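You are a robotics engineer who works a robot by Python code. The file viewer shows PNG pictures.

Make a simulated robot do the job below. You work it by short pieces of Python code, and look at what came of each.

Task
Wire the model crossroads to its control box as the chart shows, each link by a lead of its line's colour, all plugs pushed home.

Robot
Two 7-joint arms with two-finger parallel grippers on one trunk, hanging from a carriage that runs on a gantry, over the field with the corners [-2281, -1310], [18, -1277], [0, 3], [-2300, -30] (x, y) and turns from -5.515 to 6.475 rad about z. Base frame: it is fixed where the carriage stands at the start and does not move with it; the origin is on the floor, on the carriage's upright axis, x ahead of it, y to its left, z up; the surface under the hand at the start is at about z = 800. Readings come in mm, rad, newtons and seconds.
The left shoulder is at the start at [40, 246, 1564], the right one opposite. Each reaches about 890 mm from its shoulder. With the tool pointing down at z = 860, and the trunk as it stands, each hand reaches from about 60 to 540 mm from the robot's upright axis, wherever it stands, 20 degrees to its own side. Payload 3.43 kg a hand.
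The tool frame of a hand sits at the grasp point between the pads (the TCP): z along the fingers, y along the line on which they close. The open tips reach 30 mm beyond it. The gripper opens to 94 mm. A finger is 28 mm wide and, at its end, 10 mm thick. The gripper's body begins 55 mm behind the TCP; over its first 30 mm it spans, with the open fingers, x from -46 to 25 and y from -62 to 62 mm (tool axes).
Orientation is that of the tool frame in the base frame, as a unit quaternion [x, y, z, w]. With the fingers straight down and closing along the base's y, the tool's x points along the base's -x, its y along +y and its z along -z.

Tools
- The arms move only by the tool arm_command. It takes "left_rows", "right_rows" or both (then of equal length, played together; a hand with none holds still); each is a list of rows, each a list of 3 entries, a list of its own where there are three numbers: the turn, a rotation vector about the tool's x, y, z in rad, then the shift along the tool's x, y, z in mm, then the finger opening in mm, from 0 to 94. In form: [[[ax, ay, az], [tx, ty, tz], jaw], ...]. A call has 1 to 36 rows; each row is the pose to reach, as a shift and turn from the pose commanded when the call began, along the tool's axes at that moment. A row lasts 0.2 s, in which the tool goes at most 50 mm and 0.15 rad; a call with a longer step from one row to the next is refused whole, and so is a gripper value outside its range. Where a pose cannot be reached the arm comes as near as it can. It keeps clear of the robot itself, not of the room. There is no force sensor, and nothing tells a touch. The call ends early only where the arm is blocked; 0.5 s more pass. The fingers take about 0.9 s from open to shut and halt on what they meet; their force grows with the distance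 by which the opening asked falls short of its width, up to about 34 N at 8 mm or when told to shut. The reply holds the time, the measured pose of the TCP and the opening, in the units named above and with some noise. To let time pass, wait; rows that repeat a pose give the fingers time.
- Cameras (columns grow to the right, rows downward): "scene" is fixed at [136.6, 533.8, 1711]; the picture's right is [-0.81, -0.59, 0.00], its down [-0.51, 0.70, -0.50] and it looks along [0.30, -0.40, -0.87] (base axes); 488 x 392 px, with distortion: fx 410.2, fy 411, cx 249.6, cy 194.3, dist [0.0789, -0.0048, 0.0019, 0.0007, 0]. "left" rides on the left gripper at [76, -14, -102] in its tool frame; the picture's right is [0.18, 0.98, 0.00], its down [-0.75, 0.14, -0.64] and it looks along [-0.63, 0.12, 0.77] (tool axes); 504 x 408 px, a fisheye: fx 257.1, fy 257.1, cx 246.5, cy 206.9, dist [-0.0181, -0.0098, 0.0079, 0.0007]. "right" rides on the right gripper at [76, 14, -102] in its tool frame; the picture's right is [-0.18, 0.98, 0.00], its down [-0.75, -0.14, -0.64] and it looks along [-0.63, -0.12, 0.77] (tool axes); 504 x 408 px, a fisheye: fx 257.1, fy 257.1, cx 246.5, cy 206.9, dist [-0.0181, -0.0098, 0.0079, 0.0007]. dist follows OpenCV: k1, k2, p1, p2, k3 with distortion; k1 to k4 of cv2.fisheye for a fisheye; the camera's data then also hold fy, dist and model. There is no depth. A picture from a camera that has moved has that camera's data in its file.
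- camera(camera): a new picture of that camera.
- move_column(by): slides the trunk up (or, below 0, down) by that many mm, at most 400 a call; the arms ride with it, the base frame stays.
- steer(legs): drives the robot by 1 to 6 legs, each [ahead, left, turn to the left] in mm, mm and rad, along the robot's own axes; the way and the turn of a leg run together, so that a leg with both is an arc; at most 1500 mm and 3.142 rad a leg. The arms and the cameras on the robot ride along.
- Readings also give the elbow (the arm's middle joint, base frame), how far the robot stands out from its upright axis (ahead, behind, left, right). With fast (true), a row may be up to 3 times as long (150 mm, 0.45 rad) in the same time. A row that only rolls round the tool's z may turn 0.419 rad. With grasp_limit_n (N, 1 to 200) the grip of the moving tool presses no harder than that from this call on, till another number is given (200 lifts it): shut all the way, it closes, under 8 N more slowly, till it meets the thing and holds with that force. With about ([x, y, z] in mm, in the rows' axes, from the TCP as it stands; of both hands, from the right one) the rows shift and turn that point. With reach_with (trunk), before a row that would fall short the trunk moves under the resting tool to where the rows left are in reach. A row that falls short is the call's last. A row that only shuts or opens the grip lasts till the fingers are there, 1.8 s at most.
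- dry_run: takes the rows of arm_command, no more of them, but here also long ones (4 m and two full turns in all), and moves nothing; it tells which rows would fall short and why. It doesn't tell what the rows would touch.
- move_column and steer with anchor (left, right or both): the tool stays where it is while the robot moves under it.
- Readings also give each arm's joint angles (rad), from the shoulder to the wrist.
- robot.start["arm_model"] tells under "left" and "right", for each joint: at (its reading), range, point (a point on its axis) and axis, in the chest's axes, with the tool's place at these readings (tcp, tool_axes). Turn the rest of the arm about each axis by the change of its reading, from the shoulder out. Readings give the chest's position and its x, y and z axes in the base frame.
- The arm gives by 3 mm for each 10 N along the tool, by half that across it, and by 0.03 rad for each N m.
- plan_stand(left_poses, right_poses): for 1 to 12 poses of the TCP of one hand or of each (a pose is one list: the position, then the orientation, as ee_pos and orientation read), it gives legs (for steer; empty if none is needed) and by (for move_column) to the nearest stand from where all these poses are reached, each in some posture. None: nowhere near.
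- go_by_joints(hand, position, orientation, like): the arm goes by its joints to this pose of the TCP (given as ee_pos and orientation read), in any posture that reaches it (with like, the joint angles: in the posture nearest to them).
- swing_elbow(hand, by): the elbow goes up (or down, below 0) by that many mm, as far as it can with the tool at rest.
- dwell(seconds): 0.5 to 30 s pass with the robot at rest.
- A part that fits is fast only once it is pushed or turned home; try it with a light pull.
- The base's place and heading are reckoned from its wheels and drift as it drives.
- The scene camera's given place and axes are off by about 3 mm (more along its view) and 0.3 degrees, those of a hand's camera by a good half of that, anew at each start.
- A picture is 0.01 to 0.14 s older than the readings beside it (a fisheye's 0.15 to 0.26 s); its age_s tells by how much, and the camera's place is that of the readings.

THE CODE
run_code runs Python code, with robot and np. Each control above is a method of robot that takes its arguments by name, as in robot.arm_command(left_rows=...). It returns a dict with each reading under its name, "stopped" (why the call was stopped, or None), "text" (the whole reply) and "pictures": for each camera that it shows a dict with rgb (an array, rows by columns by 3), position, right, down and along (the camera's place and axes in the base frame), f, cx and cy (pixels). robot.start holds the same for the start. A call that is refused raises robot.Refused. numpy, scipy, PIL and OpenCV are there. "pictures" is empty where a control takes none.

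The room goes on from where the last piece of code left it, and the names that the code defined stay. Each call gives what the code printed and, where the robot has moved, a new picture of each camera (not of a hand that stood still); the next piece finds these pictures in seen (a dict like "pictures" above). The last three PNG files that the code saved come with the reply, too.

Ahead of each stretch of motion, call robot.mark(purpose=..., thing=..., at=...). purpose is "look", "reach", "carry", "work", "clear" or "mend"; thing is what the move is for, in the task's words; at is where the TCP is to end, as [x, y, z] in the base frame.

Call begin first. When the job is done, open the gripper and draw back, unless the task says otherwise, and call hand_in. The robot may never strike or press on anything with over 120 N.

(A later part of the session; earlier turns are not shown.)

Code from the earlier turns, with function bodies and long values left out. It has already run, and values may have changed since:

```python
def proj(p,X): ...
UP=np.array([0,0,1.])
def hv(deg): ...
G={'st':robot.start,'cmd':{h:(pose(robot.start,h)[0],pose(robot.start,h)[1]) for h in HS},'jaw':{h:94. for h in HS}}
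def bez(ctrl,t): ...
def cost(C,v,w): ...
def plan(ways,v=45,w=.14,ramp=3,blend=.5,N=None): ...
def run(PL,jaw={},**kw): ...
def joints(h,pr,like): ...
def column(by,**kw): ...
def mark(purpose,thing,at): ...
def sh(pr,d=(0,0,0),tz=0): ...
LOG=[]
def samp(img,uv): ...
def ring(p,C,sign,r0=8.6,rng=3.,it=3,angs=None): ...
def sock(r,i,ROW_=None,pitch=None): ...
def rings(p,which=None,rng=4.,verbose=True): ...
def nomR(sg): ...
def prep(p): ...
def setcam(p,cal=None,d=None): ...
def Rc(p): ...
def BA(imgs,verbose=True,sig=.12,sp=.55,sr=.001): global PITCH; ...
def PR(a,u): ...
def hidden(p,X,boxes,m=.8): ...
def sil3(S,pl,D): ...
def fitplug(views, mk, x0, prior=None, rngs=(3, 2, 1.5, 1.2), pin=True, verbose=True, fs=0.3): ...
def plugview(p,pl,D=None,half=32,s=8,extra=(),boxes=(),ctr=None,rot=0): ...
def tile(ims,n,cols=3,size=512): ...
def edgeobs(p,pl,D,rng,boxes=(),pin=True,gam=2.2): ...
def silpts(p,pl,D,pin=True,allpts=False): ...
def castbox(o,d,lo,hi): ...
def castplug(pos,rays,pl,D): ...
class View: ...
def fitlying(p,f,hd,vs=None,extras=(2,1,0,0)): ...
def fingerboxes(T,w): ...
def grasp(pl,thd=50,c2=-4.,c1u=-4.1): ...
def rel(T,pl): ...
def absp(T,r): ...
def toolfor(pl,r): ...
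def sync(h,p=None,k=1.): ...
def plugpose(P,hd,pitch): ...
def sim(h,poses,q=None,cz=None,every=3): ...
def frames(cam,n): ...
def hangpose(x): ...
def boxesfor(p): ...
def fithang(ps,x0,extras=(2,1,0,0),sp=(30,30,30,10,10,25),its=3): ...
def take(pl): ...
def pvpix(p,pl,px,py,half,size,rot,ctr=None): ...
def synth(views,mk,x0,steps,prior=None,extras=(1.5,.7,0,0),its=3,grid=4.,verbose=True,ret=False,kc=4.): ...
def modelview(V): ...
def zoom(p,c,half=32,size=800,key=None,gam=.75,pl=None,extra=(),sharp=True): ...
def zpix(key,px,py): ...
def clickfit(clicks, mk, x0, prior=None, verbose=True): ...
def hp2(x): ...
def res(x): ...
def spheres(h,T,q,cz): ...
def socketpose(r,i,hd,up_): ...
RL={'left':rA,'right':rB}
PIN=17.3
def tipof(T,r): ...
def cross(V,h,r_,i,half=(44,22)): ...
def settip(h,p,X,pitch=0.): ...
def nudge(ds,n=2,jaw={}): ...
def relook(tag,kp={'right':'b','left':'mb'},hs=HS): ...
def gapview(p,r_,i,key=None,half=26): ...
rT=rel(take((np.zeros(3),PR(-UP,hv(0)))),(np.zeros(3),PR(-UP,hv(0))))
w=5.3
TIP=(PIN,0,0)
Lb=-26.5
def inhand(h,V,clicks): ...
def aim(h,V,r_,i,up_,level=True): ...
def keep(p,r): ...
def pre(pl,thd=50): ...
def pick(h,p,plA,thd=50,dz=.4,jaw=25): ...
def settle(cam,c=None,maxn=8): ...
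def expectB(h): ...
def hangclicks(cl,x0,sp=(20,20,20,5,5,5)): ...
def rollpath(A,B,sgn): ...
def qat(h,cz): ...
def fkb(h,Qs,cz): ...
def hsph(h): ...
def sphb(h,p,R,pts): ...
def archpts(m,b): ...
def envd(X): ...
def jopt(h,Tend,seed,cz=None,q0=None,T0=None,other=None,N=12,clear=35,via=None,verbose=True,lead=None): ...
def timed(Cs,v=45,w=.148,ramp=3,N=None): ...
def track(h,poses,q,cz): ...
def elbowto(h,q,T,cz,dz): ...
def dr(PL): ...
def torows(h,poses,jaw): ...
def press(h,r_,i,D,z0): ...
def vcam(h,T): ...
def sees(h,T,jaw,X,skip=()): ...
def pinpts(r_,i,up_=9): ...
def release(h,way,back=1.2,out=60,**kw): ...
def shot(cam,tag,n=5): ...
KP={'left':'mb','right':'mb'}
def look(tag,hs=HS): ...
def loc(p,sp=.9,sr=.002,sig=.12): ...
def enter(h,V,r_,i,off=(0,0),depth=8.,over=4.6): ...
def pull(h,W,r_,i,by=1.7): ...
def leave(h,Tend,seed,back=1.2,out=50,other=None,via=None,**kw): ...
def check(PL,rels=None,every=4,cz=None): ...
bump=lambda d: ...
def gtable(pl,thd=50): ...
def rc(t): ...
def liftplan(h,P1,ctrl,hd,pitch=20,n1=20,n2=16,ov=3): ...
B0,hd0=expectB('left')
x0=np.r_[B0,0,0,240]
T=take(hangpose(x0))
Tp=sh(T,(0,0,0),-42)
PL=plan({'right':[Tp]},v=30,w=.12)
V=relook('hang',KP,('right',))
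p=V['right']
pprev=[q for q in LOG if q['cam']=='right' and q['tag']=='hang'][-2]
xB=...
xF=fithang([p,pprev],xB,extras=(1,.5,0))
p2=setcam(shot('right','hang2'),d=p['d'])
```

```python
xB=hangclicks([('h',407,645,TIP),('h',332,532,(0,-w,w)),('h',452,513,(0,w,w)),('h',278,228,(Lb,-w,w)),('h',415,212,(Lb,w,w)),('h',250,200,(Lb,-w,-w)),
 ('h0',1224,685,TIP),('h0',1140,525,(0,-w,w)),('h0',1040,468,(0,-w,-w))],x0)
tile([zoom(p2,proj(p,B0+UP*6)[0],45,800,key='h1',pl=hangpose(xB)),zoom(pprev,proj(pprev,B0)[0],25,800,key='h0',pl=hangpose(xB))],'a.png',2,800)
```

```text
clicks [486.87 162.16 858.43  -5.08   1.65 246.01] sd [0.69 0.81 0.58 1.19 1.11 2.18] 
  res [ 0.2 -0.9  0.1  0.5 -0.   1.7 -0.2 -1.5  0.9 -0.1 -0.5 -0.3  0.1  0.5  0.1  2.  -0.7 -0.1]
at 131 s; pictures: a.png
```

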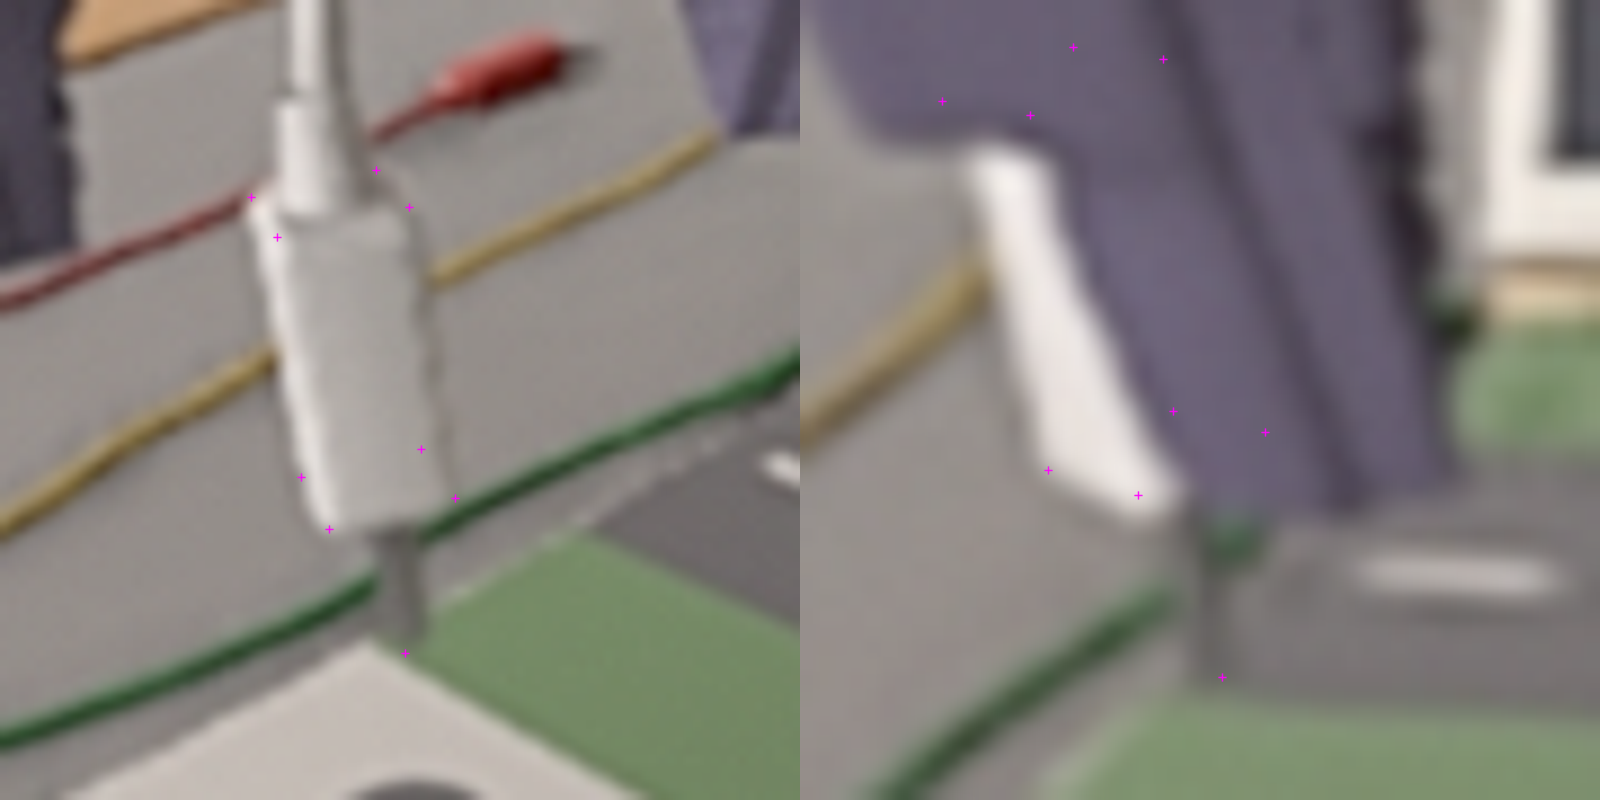

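```python
xB=np.array([484,157.3,862,-1.5,0,240])
sync('right',p,.8)
T=take(hangpose(xB)); print(T[0])
mark('reach','white lead\'s hanging plug',T[0])
PL=plan({'right':[T]},v=16,w=.06,ramp=2.5); print(len(PL['right']))
run(PL,{'right':[38,36,33,30,28]})
V=relook('hang3',KP,('right',)); p3=V['right']
tile([zoom(p3,proj(p3,xB[:3]+UP*6)[0],55,800,key='h3',pl=hangpose(xB))],'a.png',1,800)
```

```text
[475.57 143.65 898.39]
5
t=132.7 stopped=None cz=1325
 left p=[ 522.8  136.2 1227.4] dp=[-0.78 -0.18  0.69] dr=[ 0.08 -0.11 -0.06] w=10.9 q=[ 1.54  1.15 -1.54  2.34 -0.44 -0.61 -1.32] el=[ 206.  543. 1320.]
 right p=[477.1 144.8 898.9] dp=[1.53 1.15 0.51] dr=[ 0.13 -0.26  0.31] w=27.7 q=[ 0.33 -0.07 -0.64  1.47 -0.7  -0.99  0.37] el=[ 172. -207. 1015.]
  loc right [476.76 144.96 897.57] d [ 0.53 -0.19 -0.91] [-0.03  0.    0.01] rms 0.09 m0 m1 m2 m3 b0
at 133 s; pictures: scene, right, a.png
```

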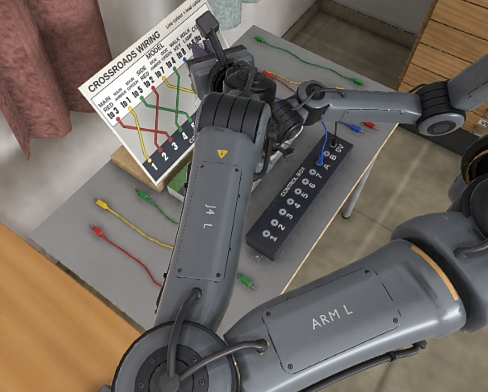

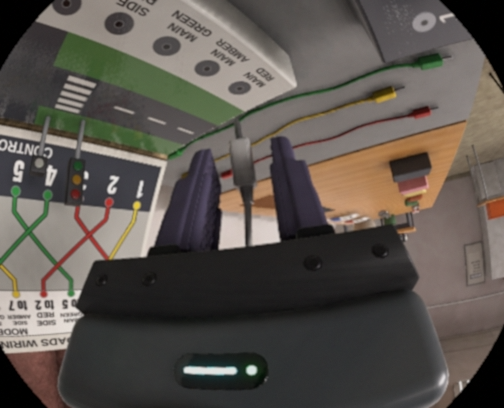

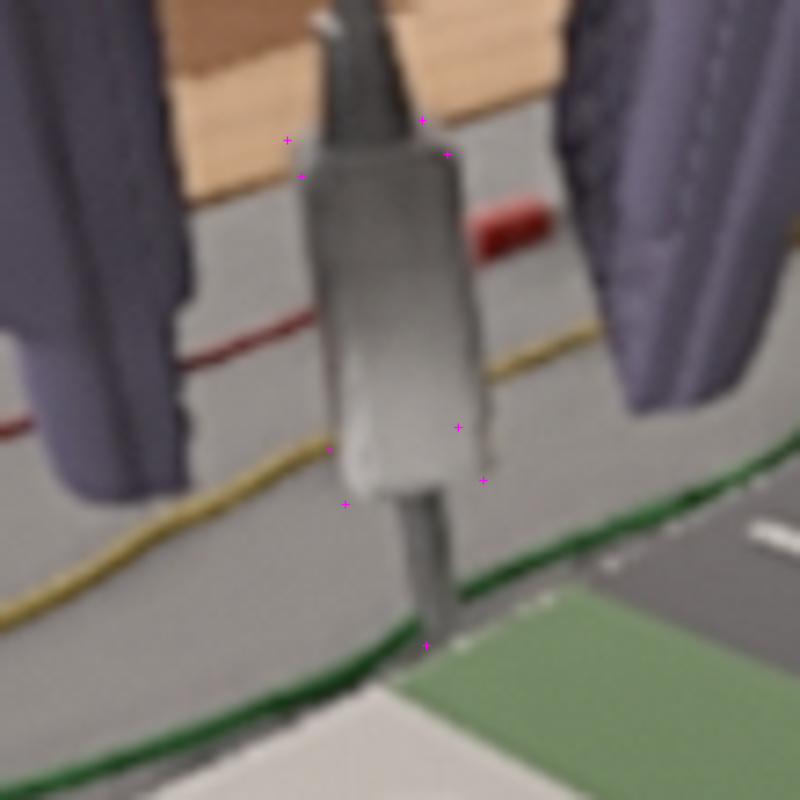

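```python
xB2=hangclicks([('h',407,645,TIP),('h',332,532,(0,-w,w)),('h',452,513,(0,w,w)),('h',278,228,(Lb,-w,w)),('h',415,212,(Lb,w,w)),('h',250,200,(Lb,-w,-w)),
 ('h3',438,640,TIP),('h3',355,498,(0,-w,w)),('h3',490,478,(0,w,w)),('h3',310,165,(Lb,-w,w)),('h3',460,150,(Lb,w,w))],xB)
rr=rel(p3['T'],hangpose(xB2)); print(rr[0], rT[0])
```

```text
clicks [482.17 154.09 864.31  -0.49  -0.92 241.48] sd [0.86 1.18 0.82 0.95 0.7  2.57] 
  res [-0.6 -0.6  0.   0.  -1.2  1.  -0.4 -1.4 -0.6 -0.1 -1.5  1.6  0.9 -0.1  0.2 -0.1  0.2  0.6  0.3 -0.7  1.   0.5]
[12.62  0.28 32.55] [10.24  0.   38.43]
at 133 s; pictures: none, as the robot has not moved
```

```python
xB2[3:5]*=.5; xB2[5]=240.5
T=take(hangpose(xB2)); c=G['cmd']['right']; Tc=(c[0]+T[0]-p3['T'][0],c[1]); print(Tc[0]-c[0])
run({'right':[bez([c,Tc],.5),Tc,Tc]},{'right':[25,22,0]})
V=relook('taken',KP,('right',)); p4=V['right']
RL['right']=(rT[0].copy(),rT[1].copy())
pl=absp(p4['T'],RL['right'])
tile([zoom(p4,proj(p4,pl[0]+UP*3)[0],50,800,key='h4',pl=pl)],'a.png',1,800)
```

```text
[-3.18 -5.39  2.75]
t=133.8 stopped=None cz=1325
 left p=[ 522.7  136.2 1227.3] dp=[-0.88 -0.18  0.59] dr=[ 0.1  -0.02 -0.08] w=10.9 q=[ 1.54  1.15 -1.54  2.34 -0.44 -0.61 -1.32] el=[ 206.  543. 1320.]
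 right p=[473.5 137.6 901.2] dp=[ 1.11 -0.66  0.06] dr=[ 0.13 -0.26  0.31] w=10.9 q=[ 0.31 -0.06 -0.63  1.5  -0.73 -1.01  0.38] el=[ 167. -206. 1012.]
  loc right [473.23 138.53 901.38] d [-0.11  0.89  0.73] [ 0.03  0.08 -0.01] rms 0.10 m0 m1 m2 m3 b0
at 134 s; pictures: scene, right, a.png
```

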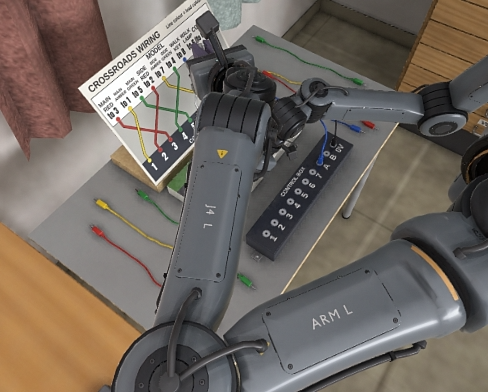

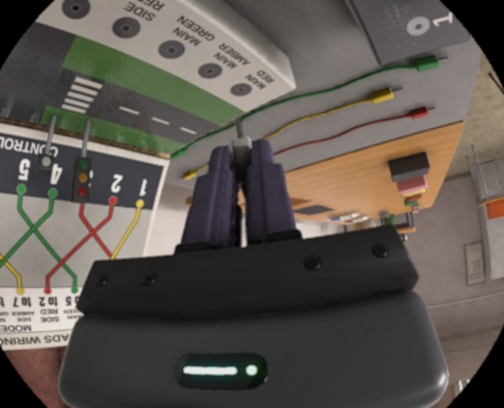

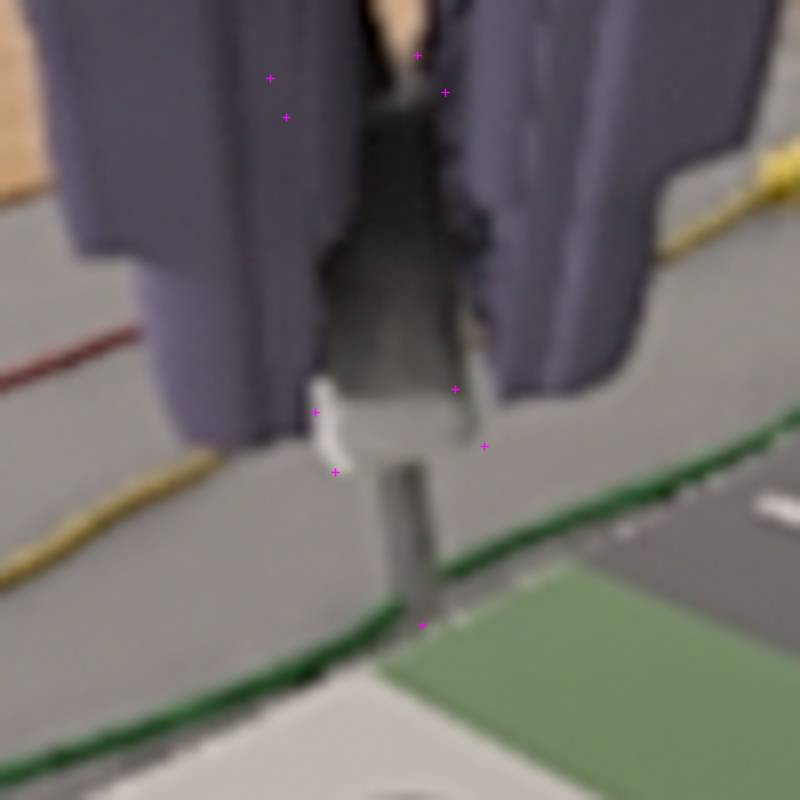

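```python
print(sock('m',7),sock('b',5))
hl=toolfor(socketpose('m',7,93,PIN+9),RL['left']); hr=toolfor(socketpose('b',5,200,PIN+9),RL['right'])
print(hl[0],hr[0])
print('right sees left pin',sees('right',hr,11,pinpts('m',7)))
print('left sees right pin',sees('left',hl,11,pinpts('b',5)))
for hdd in (190,195,205,210):
    print(hdd,sees('right',toolfor(socketpose('b',5,hdd,PIN+9),RL['right']),11,pinpts('m',7)))
cl_=G['cmd']['left']; cr=G['cmd']['right']
mr=sh(bez([cr,hr],.85),(0,0,40))
ml=bez([cl_,hl],.7); ml=(np.array([520,-20,1020.]),ml[1])
PL=plan({'left':[ml,hl],'right':[mr,hr]})
check(PL,RL,every=3); print(dr(PL))
```

```text
[501.66 -69.65 798.92] [353.12   0.46 809.09]
[500.02 -44.25 860.9 ] [337.27  -5.31 871.4 ]
right sees left pin in view True hidden [0 0 0 0] nearest lead 21 uv [155. 173.]
left sees right pin in view False hidden [0 0 0 0] nearest lead 121 uv [ 1. 49.]
190 in view True hidden [0 0 0 0] nearest lead 32 uv [178. 174.]
195 in view True hidden [0 0 0 0] nearest lead 27 uv [167. 174.]
205 in view True hidden [0 0 0 0] nearest lead 15 uv [144. 172.]
210 in view True hidden [0 0 0 0] nearest lead 9 uv [132. 171.]
0  | [ 524.  135. 1225.] [ 1.5  1.1 -1.5  2.3 -0.5 -0.6 -1.3] | [472. 137. 901.] [ 0.3 -0.1 -0.6  1.5 -0.7 -1.   0.4] span 305
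3  | [ 523.  108. 1189.] [ 1.6  1.  -1.5  2.3 -0.7 -0.7 -0.8] | [455. 120. 903.] [ 0.2  0.  -0.7  1.6 -0.6 -1.1  0.4] span 270
6  | [ 522.   76. 1146.] [ 1.5  0.8 -1.5  2.2 -1.  -0.7 -0.3] | [435.  99. 906.] [ 0.2  0.1 -0.7  1.8 -0.5 -1.1  0.5] span 235
9  | [ 521.   44. 1104.] [ 1.5  0.6 -1.5  2.  -1.1 -0.6  0.1] | [415.  78. 908.] [ 0.1  0.2 -0.8  1.9 -0.3 -1.1  0.5] span 206
12  | [ 520.   14. 1058.] [ 1.4  0.5 -1.5  1.9 -1.1 -0.5  0.4] | [396.  57. 910.] [ 0.2  0.3 -0.9  2.  -0.1 -1.2  0.5] span 184
15  | [ 517.  -12. 1007.] [ 1.3  0.5 -1.5  1.7 -1.  -0.4  0.5] | [376.  36. 910.] [ 0.2  0.4 -1.1  2.   0.1 -1.2  0.6] span 169
18  | [511. -31. 947.] [ 1.1  0.4 -1.4  1.6 -0.9 -0.2  0.6] | [356.  15. 903.] [ 0.4  0.5 -1.4  2.1  0.5 -1.2  0.6] span 161
21  | [502. -42. 878.] [ 1.   0.4 -1.4  1.4 -0.8 -0.1  0.7] | [341.  -2. 879.] [ 0.5  0.5 -1.7  2.1  0.7 -1.2  0.6] span 163
23  | [500. -44. 861.] [ 0.9  0.4 -1.4  1.3 -0.8 -0.   0.7] | [337.  -5. 871.] [ 0.5  0.5 -1.7  2.   0.8 -1.2  0.6] span 165
left err 0 margin 0.18 clear [294 288 279 270 261 251 235 218 202 185 167 150 133 116 101  86  71  57  48  39  33  23  10   7]
right err 0 margin 0.34 clear [30 29 29 29 30 33 37 43 49 56 53 51 49 46 40 35 30 27 25 24 23 15  9  7]
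rows 24 gap 69
every row is in reach
at 134 s; pictures: scene
```

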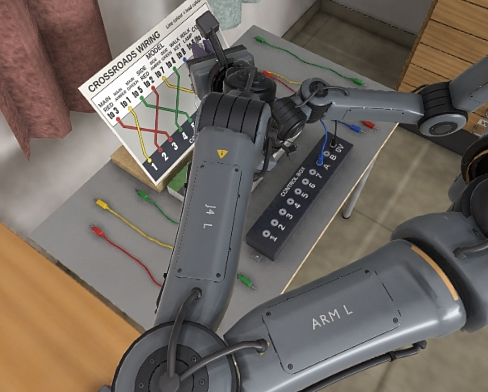

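```python
hr=toolfor(socketpose('b',5,196,PIN+9),RL['right']); mr=sh(bez([cr,hr],.85),(0,0,40))
PL=plan({'left':[ml,hl],'right':[mr,hr]})
mark('carry','white lead to WALK LAMP and socket 6',hl[0])
run(PL)
V=relook('hover',KP)
tile(cross(V,'left','m',7)+cross(V,'right','b',5),'a.png',2,800)
```

```text
t=139.0 stopped=None cz=1325
 left p=[496.7 -44.7 862. ] dp=[-3.32 -0.45  1.1 ] dr=[-0.09  0.08 -0.1 ] w=10.9 q=[ 0.93  0.36 -1.37  1.31 -0.82 -0.05  0.7 ] el=[ 306.  334. 1135.]
 right p=[336.4  -6.5 870.1] dp=[-0.51 -2.31 -1.3 ] dr=[ 0.06 -0.16  0.04] w=10.8 q=[ 0.65  0.47 -1.87  2.02  0.92 -1.3   0.69] el=[ 221. -373. 1068.]
  loc left [497.36 -44.26 861.55] d [ 0.62 -0.18 -0.62] [ 0.01 -0.26 -0.03] rms 0.12 m5 m6 m7 b6 b8 
  loc right [336.62  -5.59 870.43] d [0.2  0.15 0.37] [-0.04  0.02  0.24] rms 0.16 m2 b0 b1 b2 b3 b4 b5 b6 b8 
left tip-hole [-2.6  -0.19  9.24] axis [ 0. -0. -1.]
right tip-hole [-0.17 -1.27  7.58] axis [ 0.  0. -1.]
at 139 s; pictures: scene, right, left, a.png
```

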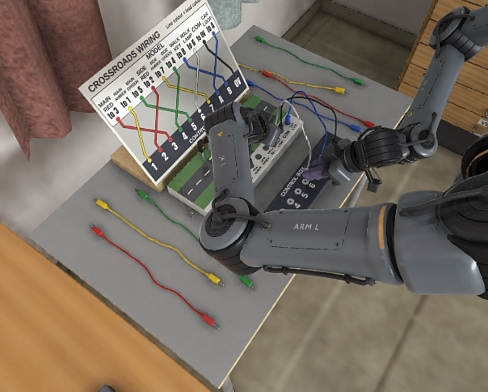

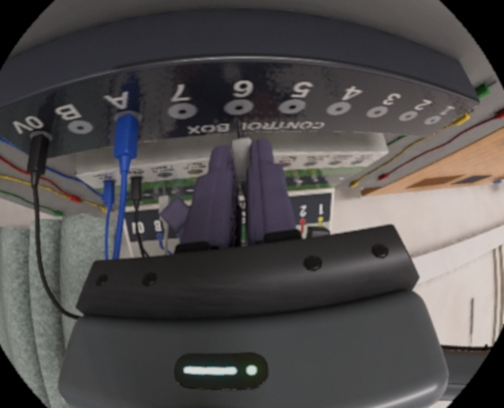

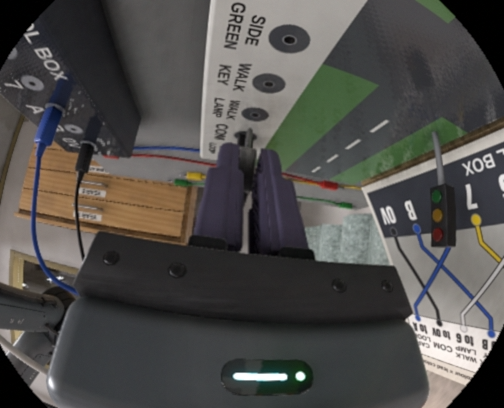

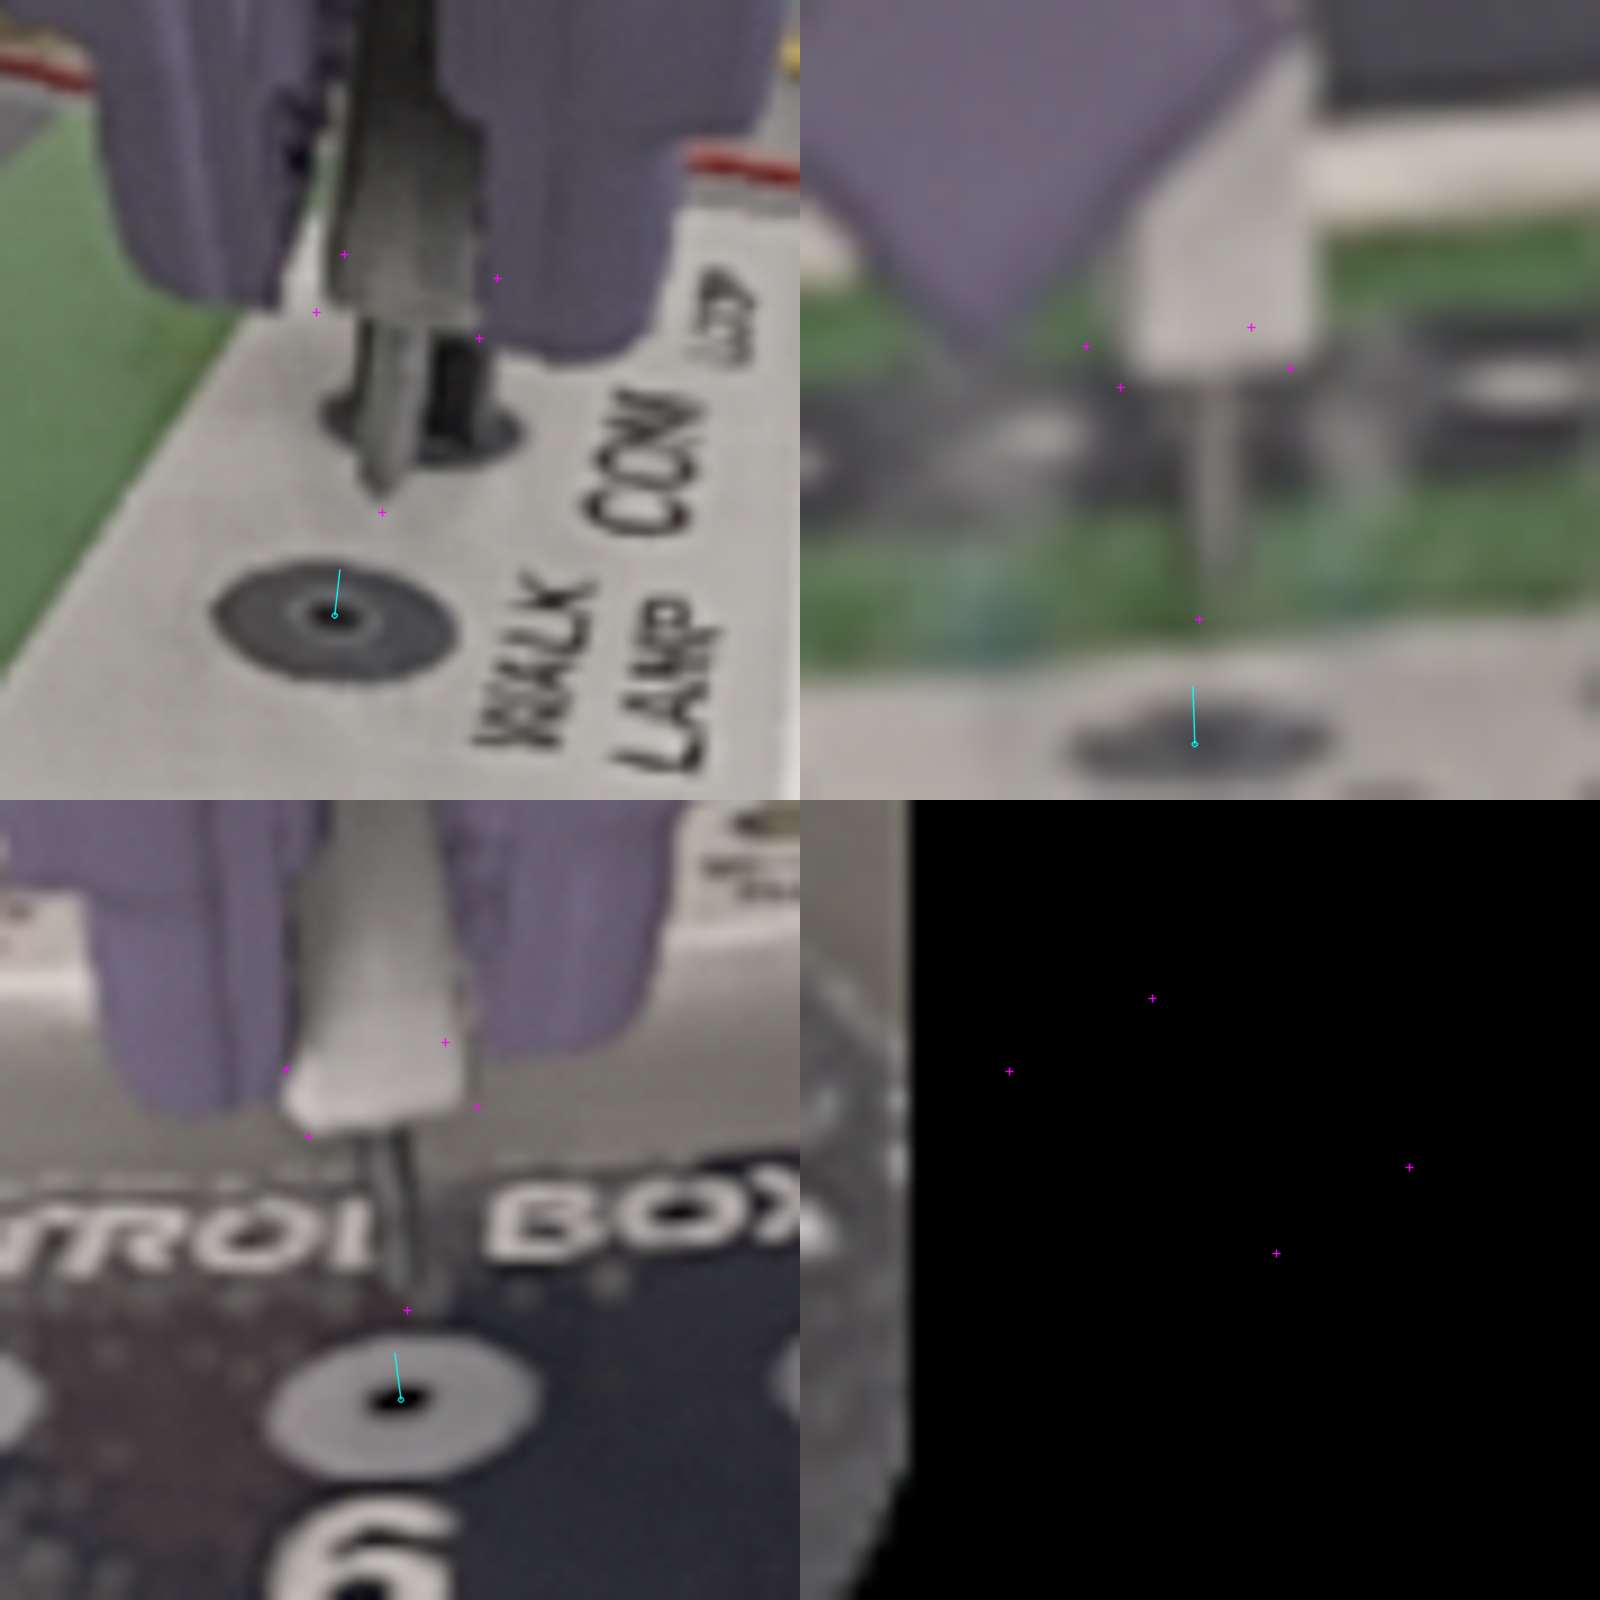

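```python
inhand('left',V,[('left',382,502,TIP),('left',325,305,(0,-w,w)),('left',472,328,(0,w,w)),('right',1220,607,TIP),('right',1130,382,(0,w,w)),('right',1310,362,(0,w,-w)),('right',1213,440,(5,0,0))])
Tn=aim('left',V,'m',7,3,level=False)
mark('work','white plug into WALK LAMP',Tn[0]-UP*20)
run(plan({'left':[Tn]},v=6,ramp=1.5))
V=relook('near',KP)
tile(cross(V,'left','m',7),'a.png',2,800)
```

```text
clicks [-1.01  0.19  0.78  0.24  0.73 -0.1 ] sd [0.2  0.25 0.34 1.66 1.13 0.74] 
  res [-0.1 -0.   0.5  0.1 -0.4 -0.1 -0.  -0.4 -0.6 -0.1  0.3 -0.   0.2  0.6]
left front [ 2.47  0.19 44.47] tip [13.43  0.07 57.85] angle 39.3
left move [ 2.3   1.67 -6.3 ] [0. 0. 0.]
t=139.9 stopped=None cz=1325
 left p=[501.4 -44.4 854.3] dp=[-0.93 -1.82 -0.3 ] dr=[-0.08 -0.07 -0.04] w=10.9 q=[ 0.93  0.35 -1.38  1.27 -0.82 -0.04  0.68] el=[ 308.  336. 1133.]
 right p=[336.5  -6.3 870.4] dp=[-0.41 -2.11 -1.  ] dr=[-0.01 -0.17 -0.11] w=10.8 q=[ 0.65  0.47 -1.87  2.02  0.92 -1.3   0.69] el=[ 221. -373. 1068.]
  loc left [500.86 -43.17 855.09] d [-0.5   0.75  0.36] [-0.02 -0.05 -0.06] rms 0.09 m5 m6 m7 b6 b8 
  loc right [337.04  -5.58 870.32] d [ 0.48 -0.05 -0.06] [-0.04  0.01  0.09] rms 0.14 m2 b0 b1 b2 b3 b4 b5 b6 b8 
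left tip-hole [ 0.94 -0.58  2.82] axis [ 0.   -0.02 -1.  ]
at 140 s; pictures: scene, left, a.png
```

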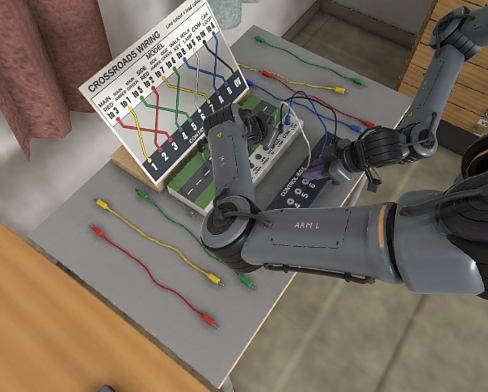

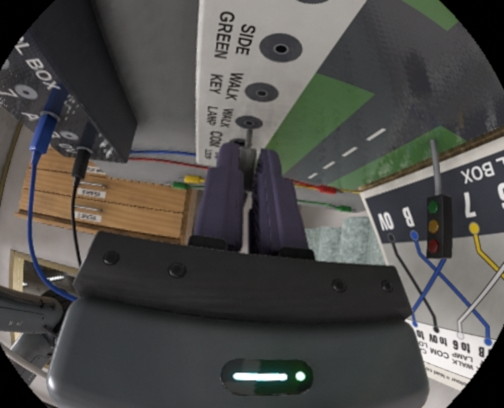

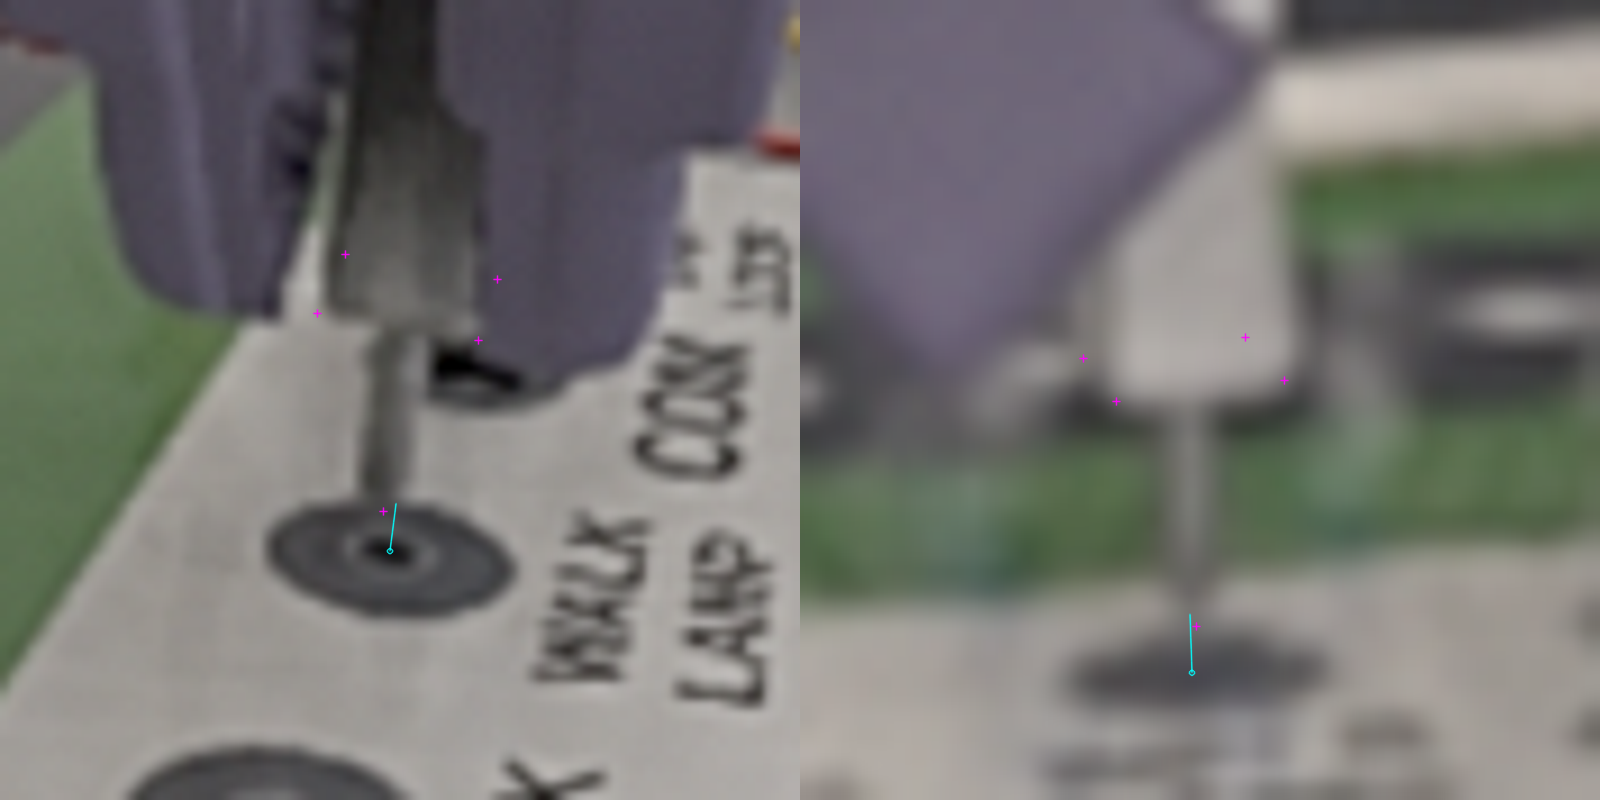

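```python
W=enter('left',V,'m',7,off=(-.1,.35))
if W: tile([gapview(W['left'],'m',7),gapview(W['right'],'m',7,half=22)],'a.png',2,700)
```

```text
t=141.1 stopped=None cz=1325
 left p=[501.3 -43.  845.2] dp=[-0.19 -0.65  1.42] dr=[-0.35  0.27 -0.26] w=10.9 q=[ 0.92  0.34 -1.38  1.24 -0.8  -0.02  0.66] el=[ 305.  330. 1131.]
 right p=[336.2  -6.6 870.3] dp=[-0.71 -2.41 -1.1 ] dr=[ 0.04 -0.05  0.05] w=10.8 q=[ 0.65  0.47 -1.87  2.02  0.92 -1.3   0.69] el=[ 221. -373. 1068.]
lag after entering 1.1
t=142.3 stopped=None cz=1325
 left p=[499.8 -43.4 836. ] dp=[-1.69 -1.05  6.02] dr=[-0.96  0.15 -0.31] w=10.9 q=[ 0.91  0.33 -1.39  1.22 -0.78 -0.01  0.64] el=[ 303.  326. 1124.]
 right p=[337.3  -5.2 871.2] dp=[ 0.39 -1.01 -0.2 ] dr=[ 0.06 -0.16  0.04] w=10.8 q=[ 0.64  0.47 -1.87  2.02  0.92 -1.3   0.69] el=[ 222. -372. 1067.]
  loc left [500.06 -42.82 834.72] d [ 0.06  0.12 -1.12] [-0.   -0.    0.06] rms 0.06 m5 m6 
  loc right [337.31  -4.81 870.07] d [-0.04 -0.13 -0.61] [-0.02 -0.01  0.14] rms 0.12 m2 b0 b1 b2 b3 b4 b5 b6 b8 
pressed: tip [  0.08  -0.91 -17.19] give 5.6
at 142 s; pictures: scene, left, a.png
```

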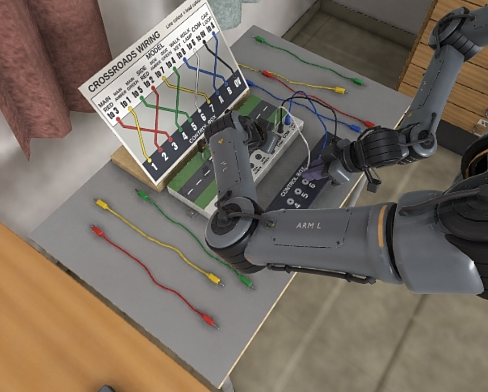

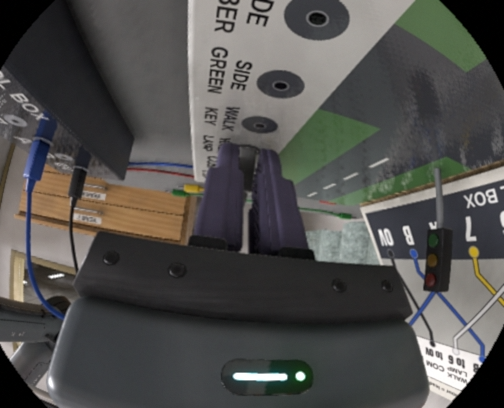

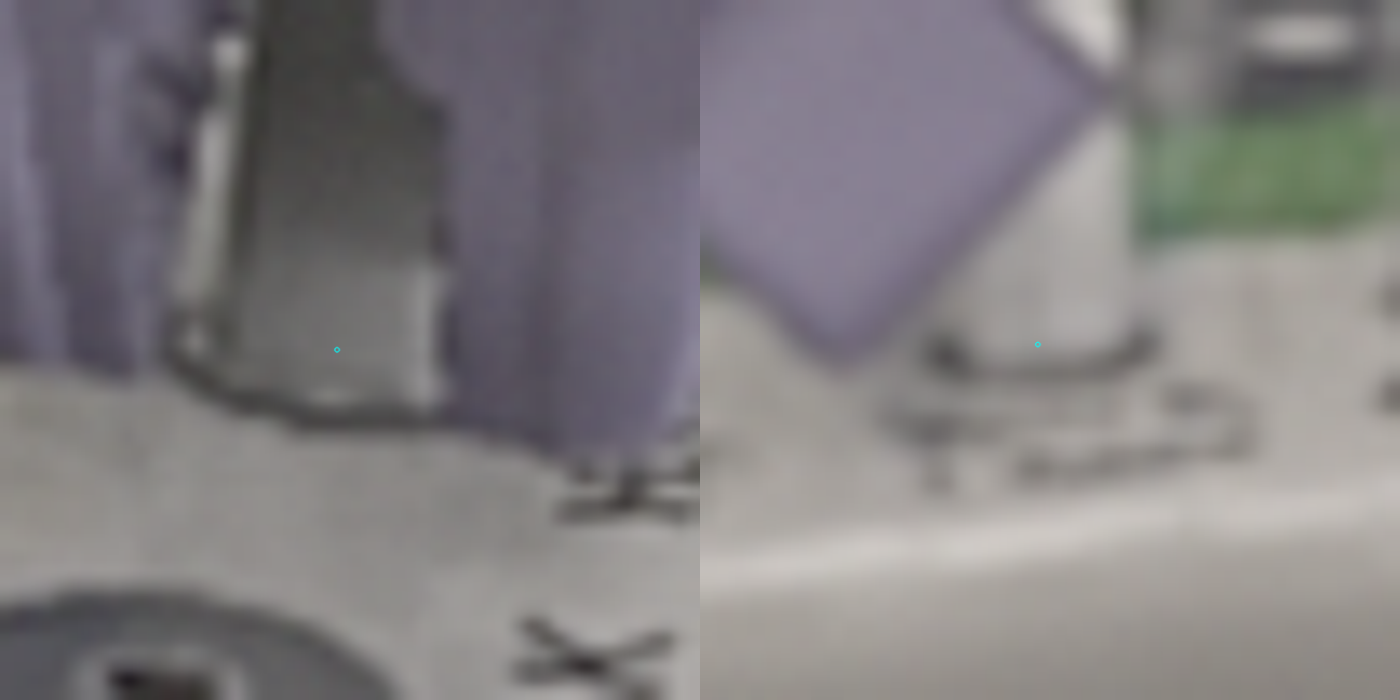

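```python
U=pull('left',W,'m',7,by=2.1)
for P_,hd_ in [((470,60,880),75),((450,50,885),80),((480,40,880),70),((440,70,890),80),((460,20,885),70),((430,90,885),85)]:
    T=toolfor((np.array(P_,float),PR(-UP,hv(hd_))),rT); print(P_,hd_,T[0],sees('left',T,40,pinpts('b',5,4)), 'cam',vcam('left',T)['position'].round())
```

```text
t=143.1 stopped=None cz=1326
 left p=[499.6 -43.9 836.3] dp=[-1.89 -1.55 -1.42] dr=[-0.24 -0.08 -0.04] w=10.9 q=[ 0.91  0.33 -1.39  1.22 -0.79 -0.02  0.65] el=[ 304.  326. 1126.]
 right p=[335.6  -5.7 869.9] dp=[-1.31 -1.51 -1.5 ] dr=[-0.03 -0.06 -0.1 ] w=10.8 q=[ 0.65  0.47 -1.87  2.02  0.92 -1.3   0.69] el=[ 224. -372. 1064.]
  loc left [499.87 -42.47 835.22] d [ 0.83  0.67 -0.99] [-0.   -0.01  0.02] rms 0.02 m5 m6 
  loc right [337.22  -5.37 870.01] d [0.66 0.31 0.32] [ 0.07 -0.09  0.07] rms 0.12 m2 b0 b1 b2 b3 b4 b5 b6 b8 
rose by [-0.19  0.34  0.5 ] reading 0.3
(470, 60, 880) 75 [474.36  76.28 916.02] in view True hidden [0 0 0 0] nearest lead 157 uv [151. 104.] cam [493. 198. 944.]
(450, 50, 885) 80 [452.93  66.6  921.02] in view True hidden [0 0 0 0] nearest lead 151 uv [158.  89.] cam [460. 190. 949.]
(480, 40, 880) 70 [485.77  55.84 916.02] in view True hidden [0 0 0 0] nearest lead 144 uv [142. 100.] cam [515. 176. 944.]
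(440, 70, 890) 80 [442.93  86.6  926.02] in view True hidden [0 0 0 0] nearest lead 160 uv [174.  96.] cam [450. 210. 954.]
(460, 20, 885) 70 [465.77  35.84 921.02] in view True hidden [0 0 0 0] nearest lead 128 uv [150.  82.] cam [495. 156. 949.]
(430, 90, 885) 85 [431.47 106.8  921.02] in view True hidden [0 0 0 0] nearest lead 190 uv [179. 107.] cam [428. 230. 949.]
at 143 s; pictures: scene, a.png
```

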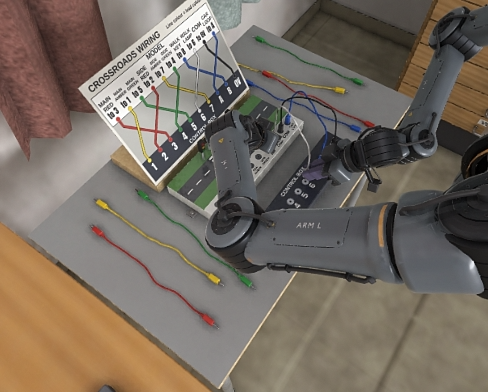

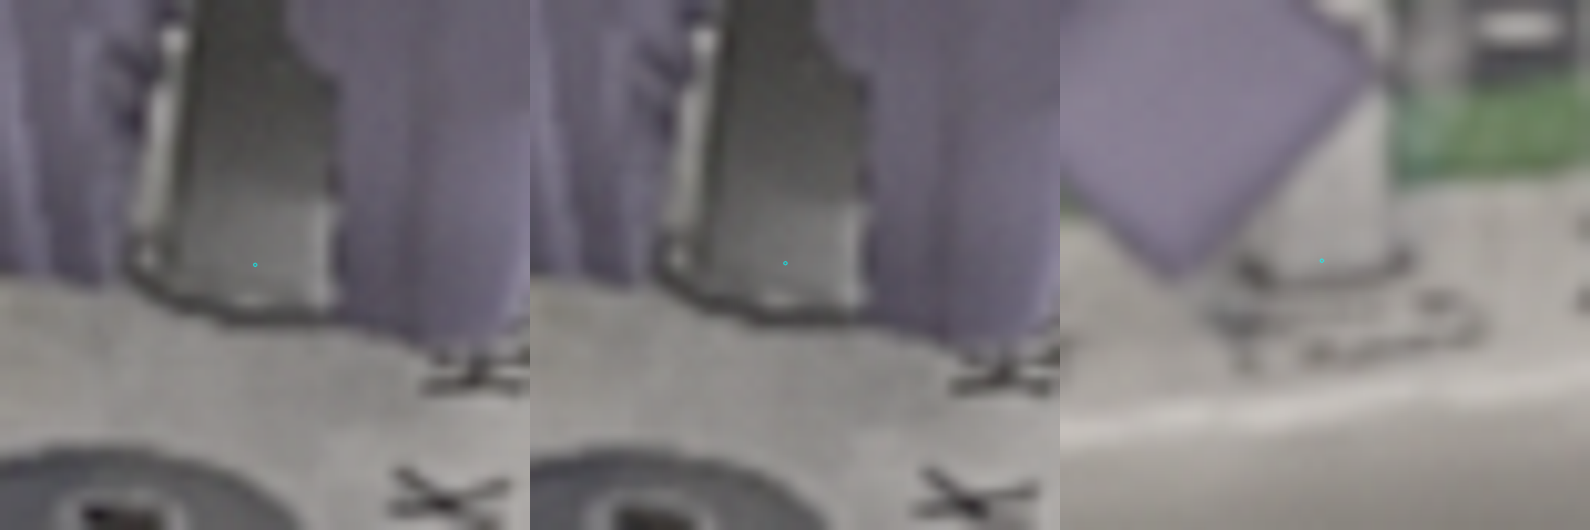

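```python
T=toolfor((np.array([462,22,858.]),PR(-UP,hv(78))),rT); print(T[0],sees('left',T,30,pinpts('b',5,4)),vcam('left',T)['position'])
PL=release('left',{'left':[T]},out=45,v=35)
check(PL,every=3); print(dr(PL))
mark('clear','white plug in WALK LAMP',T[0])
run(PL,{'left':[24,24,24,26,28,30]})
V=relook('hover',KP)
tile(cross(V,'right','b',5),'a.png',2,800)
```

```text
[465.51  38.49 894.02] in view True hidden [0 0 0 0] nearest lead 152 uv [130.  99.] [477.32 161.46 921.58]
0  | [501. -42. 837.] [ 0.9  0.3 -1.4  1.2 -0.8 -0.   0.6]
3  | [501. -29. 855.] [ 0.9  0.4 -1.4  1.3 -0.8 -0.   0.7]
6  | [474.  26. 889.] [ 1.   0.5 -1.4  1.4 -1.   0.1  0.6]
8  | [466.  38. 894.] [ 1.   0.6 -1.4  1.5 -1.   0.1  0.5]
left err 0 margin 0.46 clear [-18 -18 -14   0  19  29  35  39  40]
rows 9 gap 69
every row is in reach
t=145.4 stopped=None cz=1326
 left p=[464.9  38.  893.4] dp=[-0.61 -0.49 -0.62] dr=[-0.34  0.04 -0.1 ] w=29.6 q=[ 1.01  0.56 -1.4   1.46 -0.98  0.15  0.55] el=[ 300.  400. 1170.]
 right p=[336.8  -5.3 872.4] dp=[-0.11 -1.11  1.  ] dr=[-0.03 -0.06 -0.1 ] w=10.8 q=[ 0.65  0.47 -1.87  2.02  0.93 -1.3   0.69] el=[ 224. -372. 1064.]
  loc left [464.85  38.88 893.06] d [ 0.46 -0.06 -1.09] [-0.05 -0.15  0.1 ] rms 0.09 m3 m4 m5 m6 b3 b4 b5 b6 b8 
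  loc right [337.13  -4.66 870.4 ] d [ 0.19  1.26 -0.78] [-0.02 -0.03  0.07] rms 0.10 m2 b0 b1 b2 b3 b4 b5 b6 b8 
right tip-hole [ 0.37 -0.33  7.56] axis [ 0.  0. -1.]
at 145 s; pictures: scene, left, a.png
```

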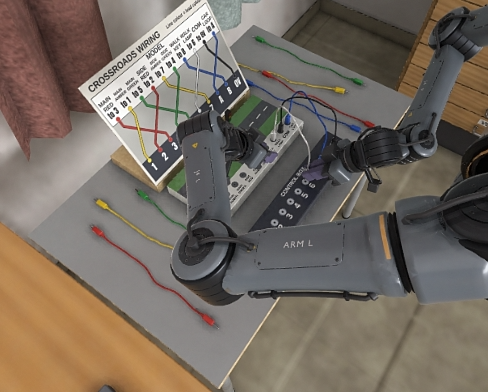

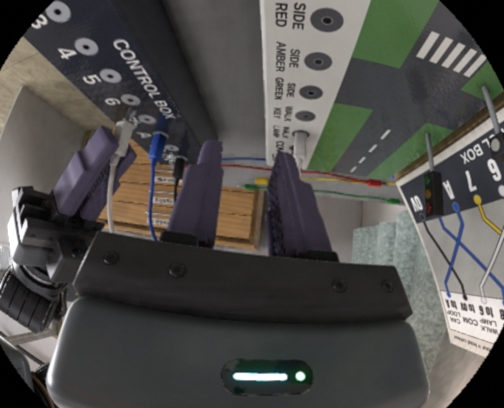

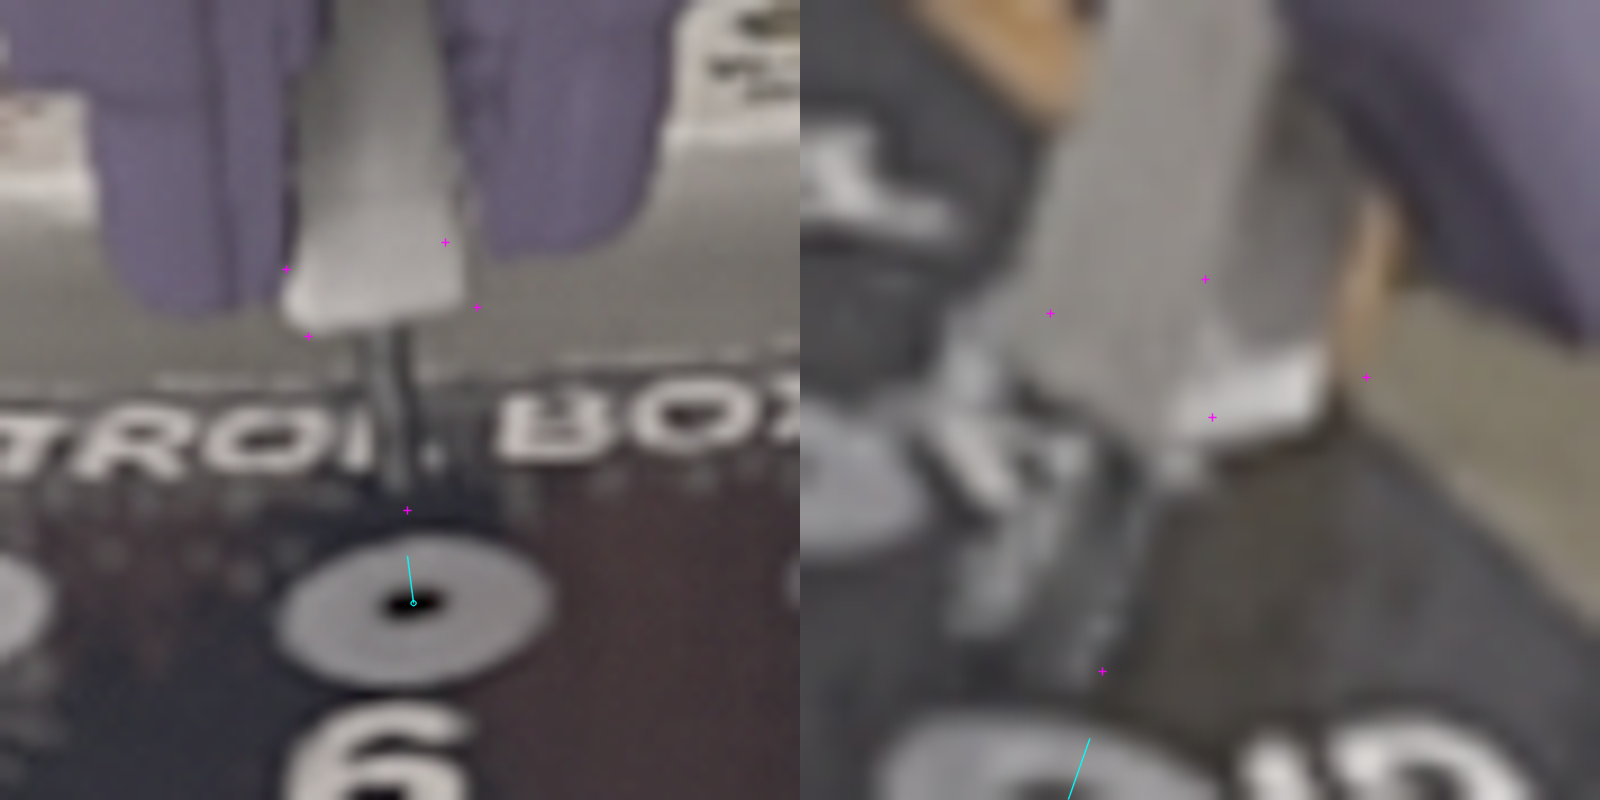

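```python
inhand('right',V,[('right',403,503,TIP),('right',303,333,(0,-w,w)),('right',466,303,(0,w,w)),('right',385,360,(3.5,0,0)),
  ('left',1005,355,(0,w,-w)),('left',1165,460,(0,-w,-w)),('left',1318,420,(0,-w,w)),('left',1057,708,TIP)])
Tn=aim('right',V,'b',5,3,level=False)
mark('work','white plug into socket 6',Tn[0]-UP*20)
run(plan({'right':[Tn]},v=6,ramp=1.5))
V=relook('near',KP)
tile(cross(V,'right','b',5,half=(44,28)),'a.png',2,800)
```

```text
clicks [-1.32  0.12  2.96 -0.2  -1.19  0.47] sd [0.21 0.15 0.19 1.36 1.15 0.67] 
  res [ 0.  -0.7 -0.2 -0.2  0.1 -0.3  0.7  2.7 -0.1  0.1  0.2  0.1  0.2  0.3  0.   0. ]
right front [ 8.92  0.12 41.39] tip [20.31 -0.02 54.41] angle 41.2
right move [-2.83 -0.37 -3.15] [0. 0. 0.]
t=146.1 stopped=None cz=1326
 left p=[465.2  38.  893.4] dp=[-0.31 -0.49 -0.62] dr=[-0.28 -0.04 -0.07] w=29.6 q=[ 1.01  0.56 -1.4   1.46 -0.99  0.15  0.55] el=[ 300.  400. 1170.]
 right p=[334.3  -5.4 868.7] dp=[ 0.22 -0.84  0.44] dr=[ 0.06 -0.16  0.04] w=10.8 q=[ 0.65  0.46 -1.9   2.02  0.95 -1.3   0.69] el=[ 222. -373. 1068.]
  loc left [464.51  39.09 893.19] d [-0.18  0.21 -0.97] [-0.05 -0.12  0.05] rms 0.10 m3 m4 m5 m6 b3 b4 b5 b6 b8 
  loc right [334.01  -5.55 868.19] d [ 0.24 -0.27  0.25] [ 0.07 -0.1   0.06] rms 0.08 m2 b0 b1 b2 b3 b4 b5 b6 b8 
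right tip-hole [-0.28 -0.51  3.94] axis [-0.01 -0.01 -1.  ]
at 146 s; pictures: scene, right, a.png
```

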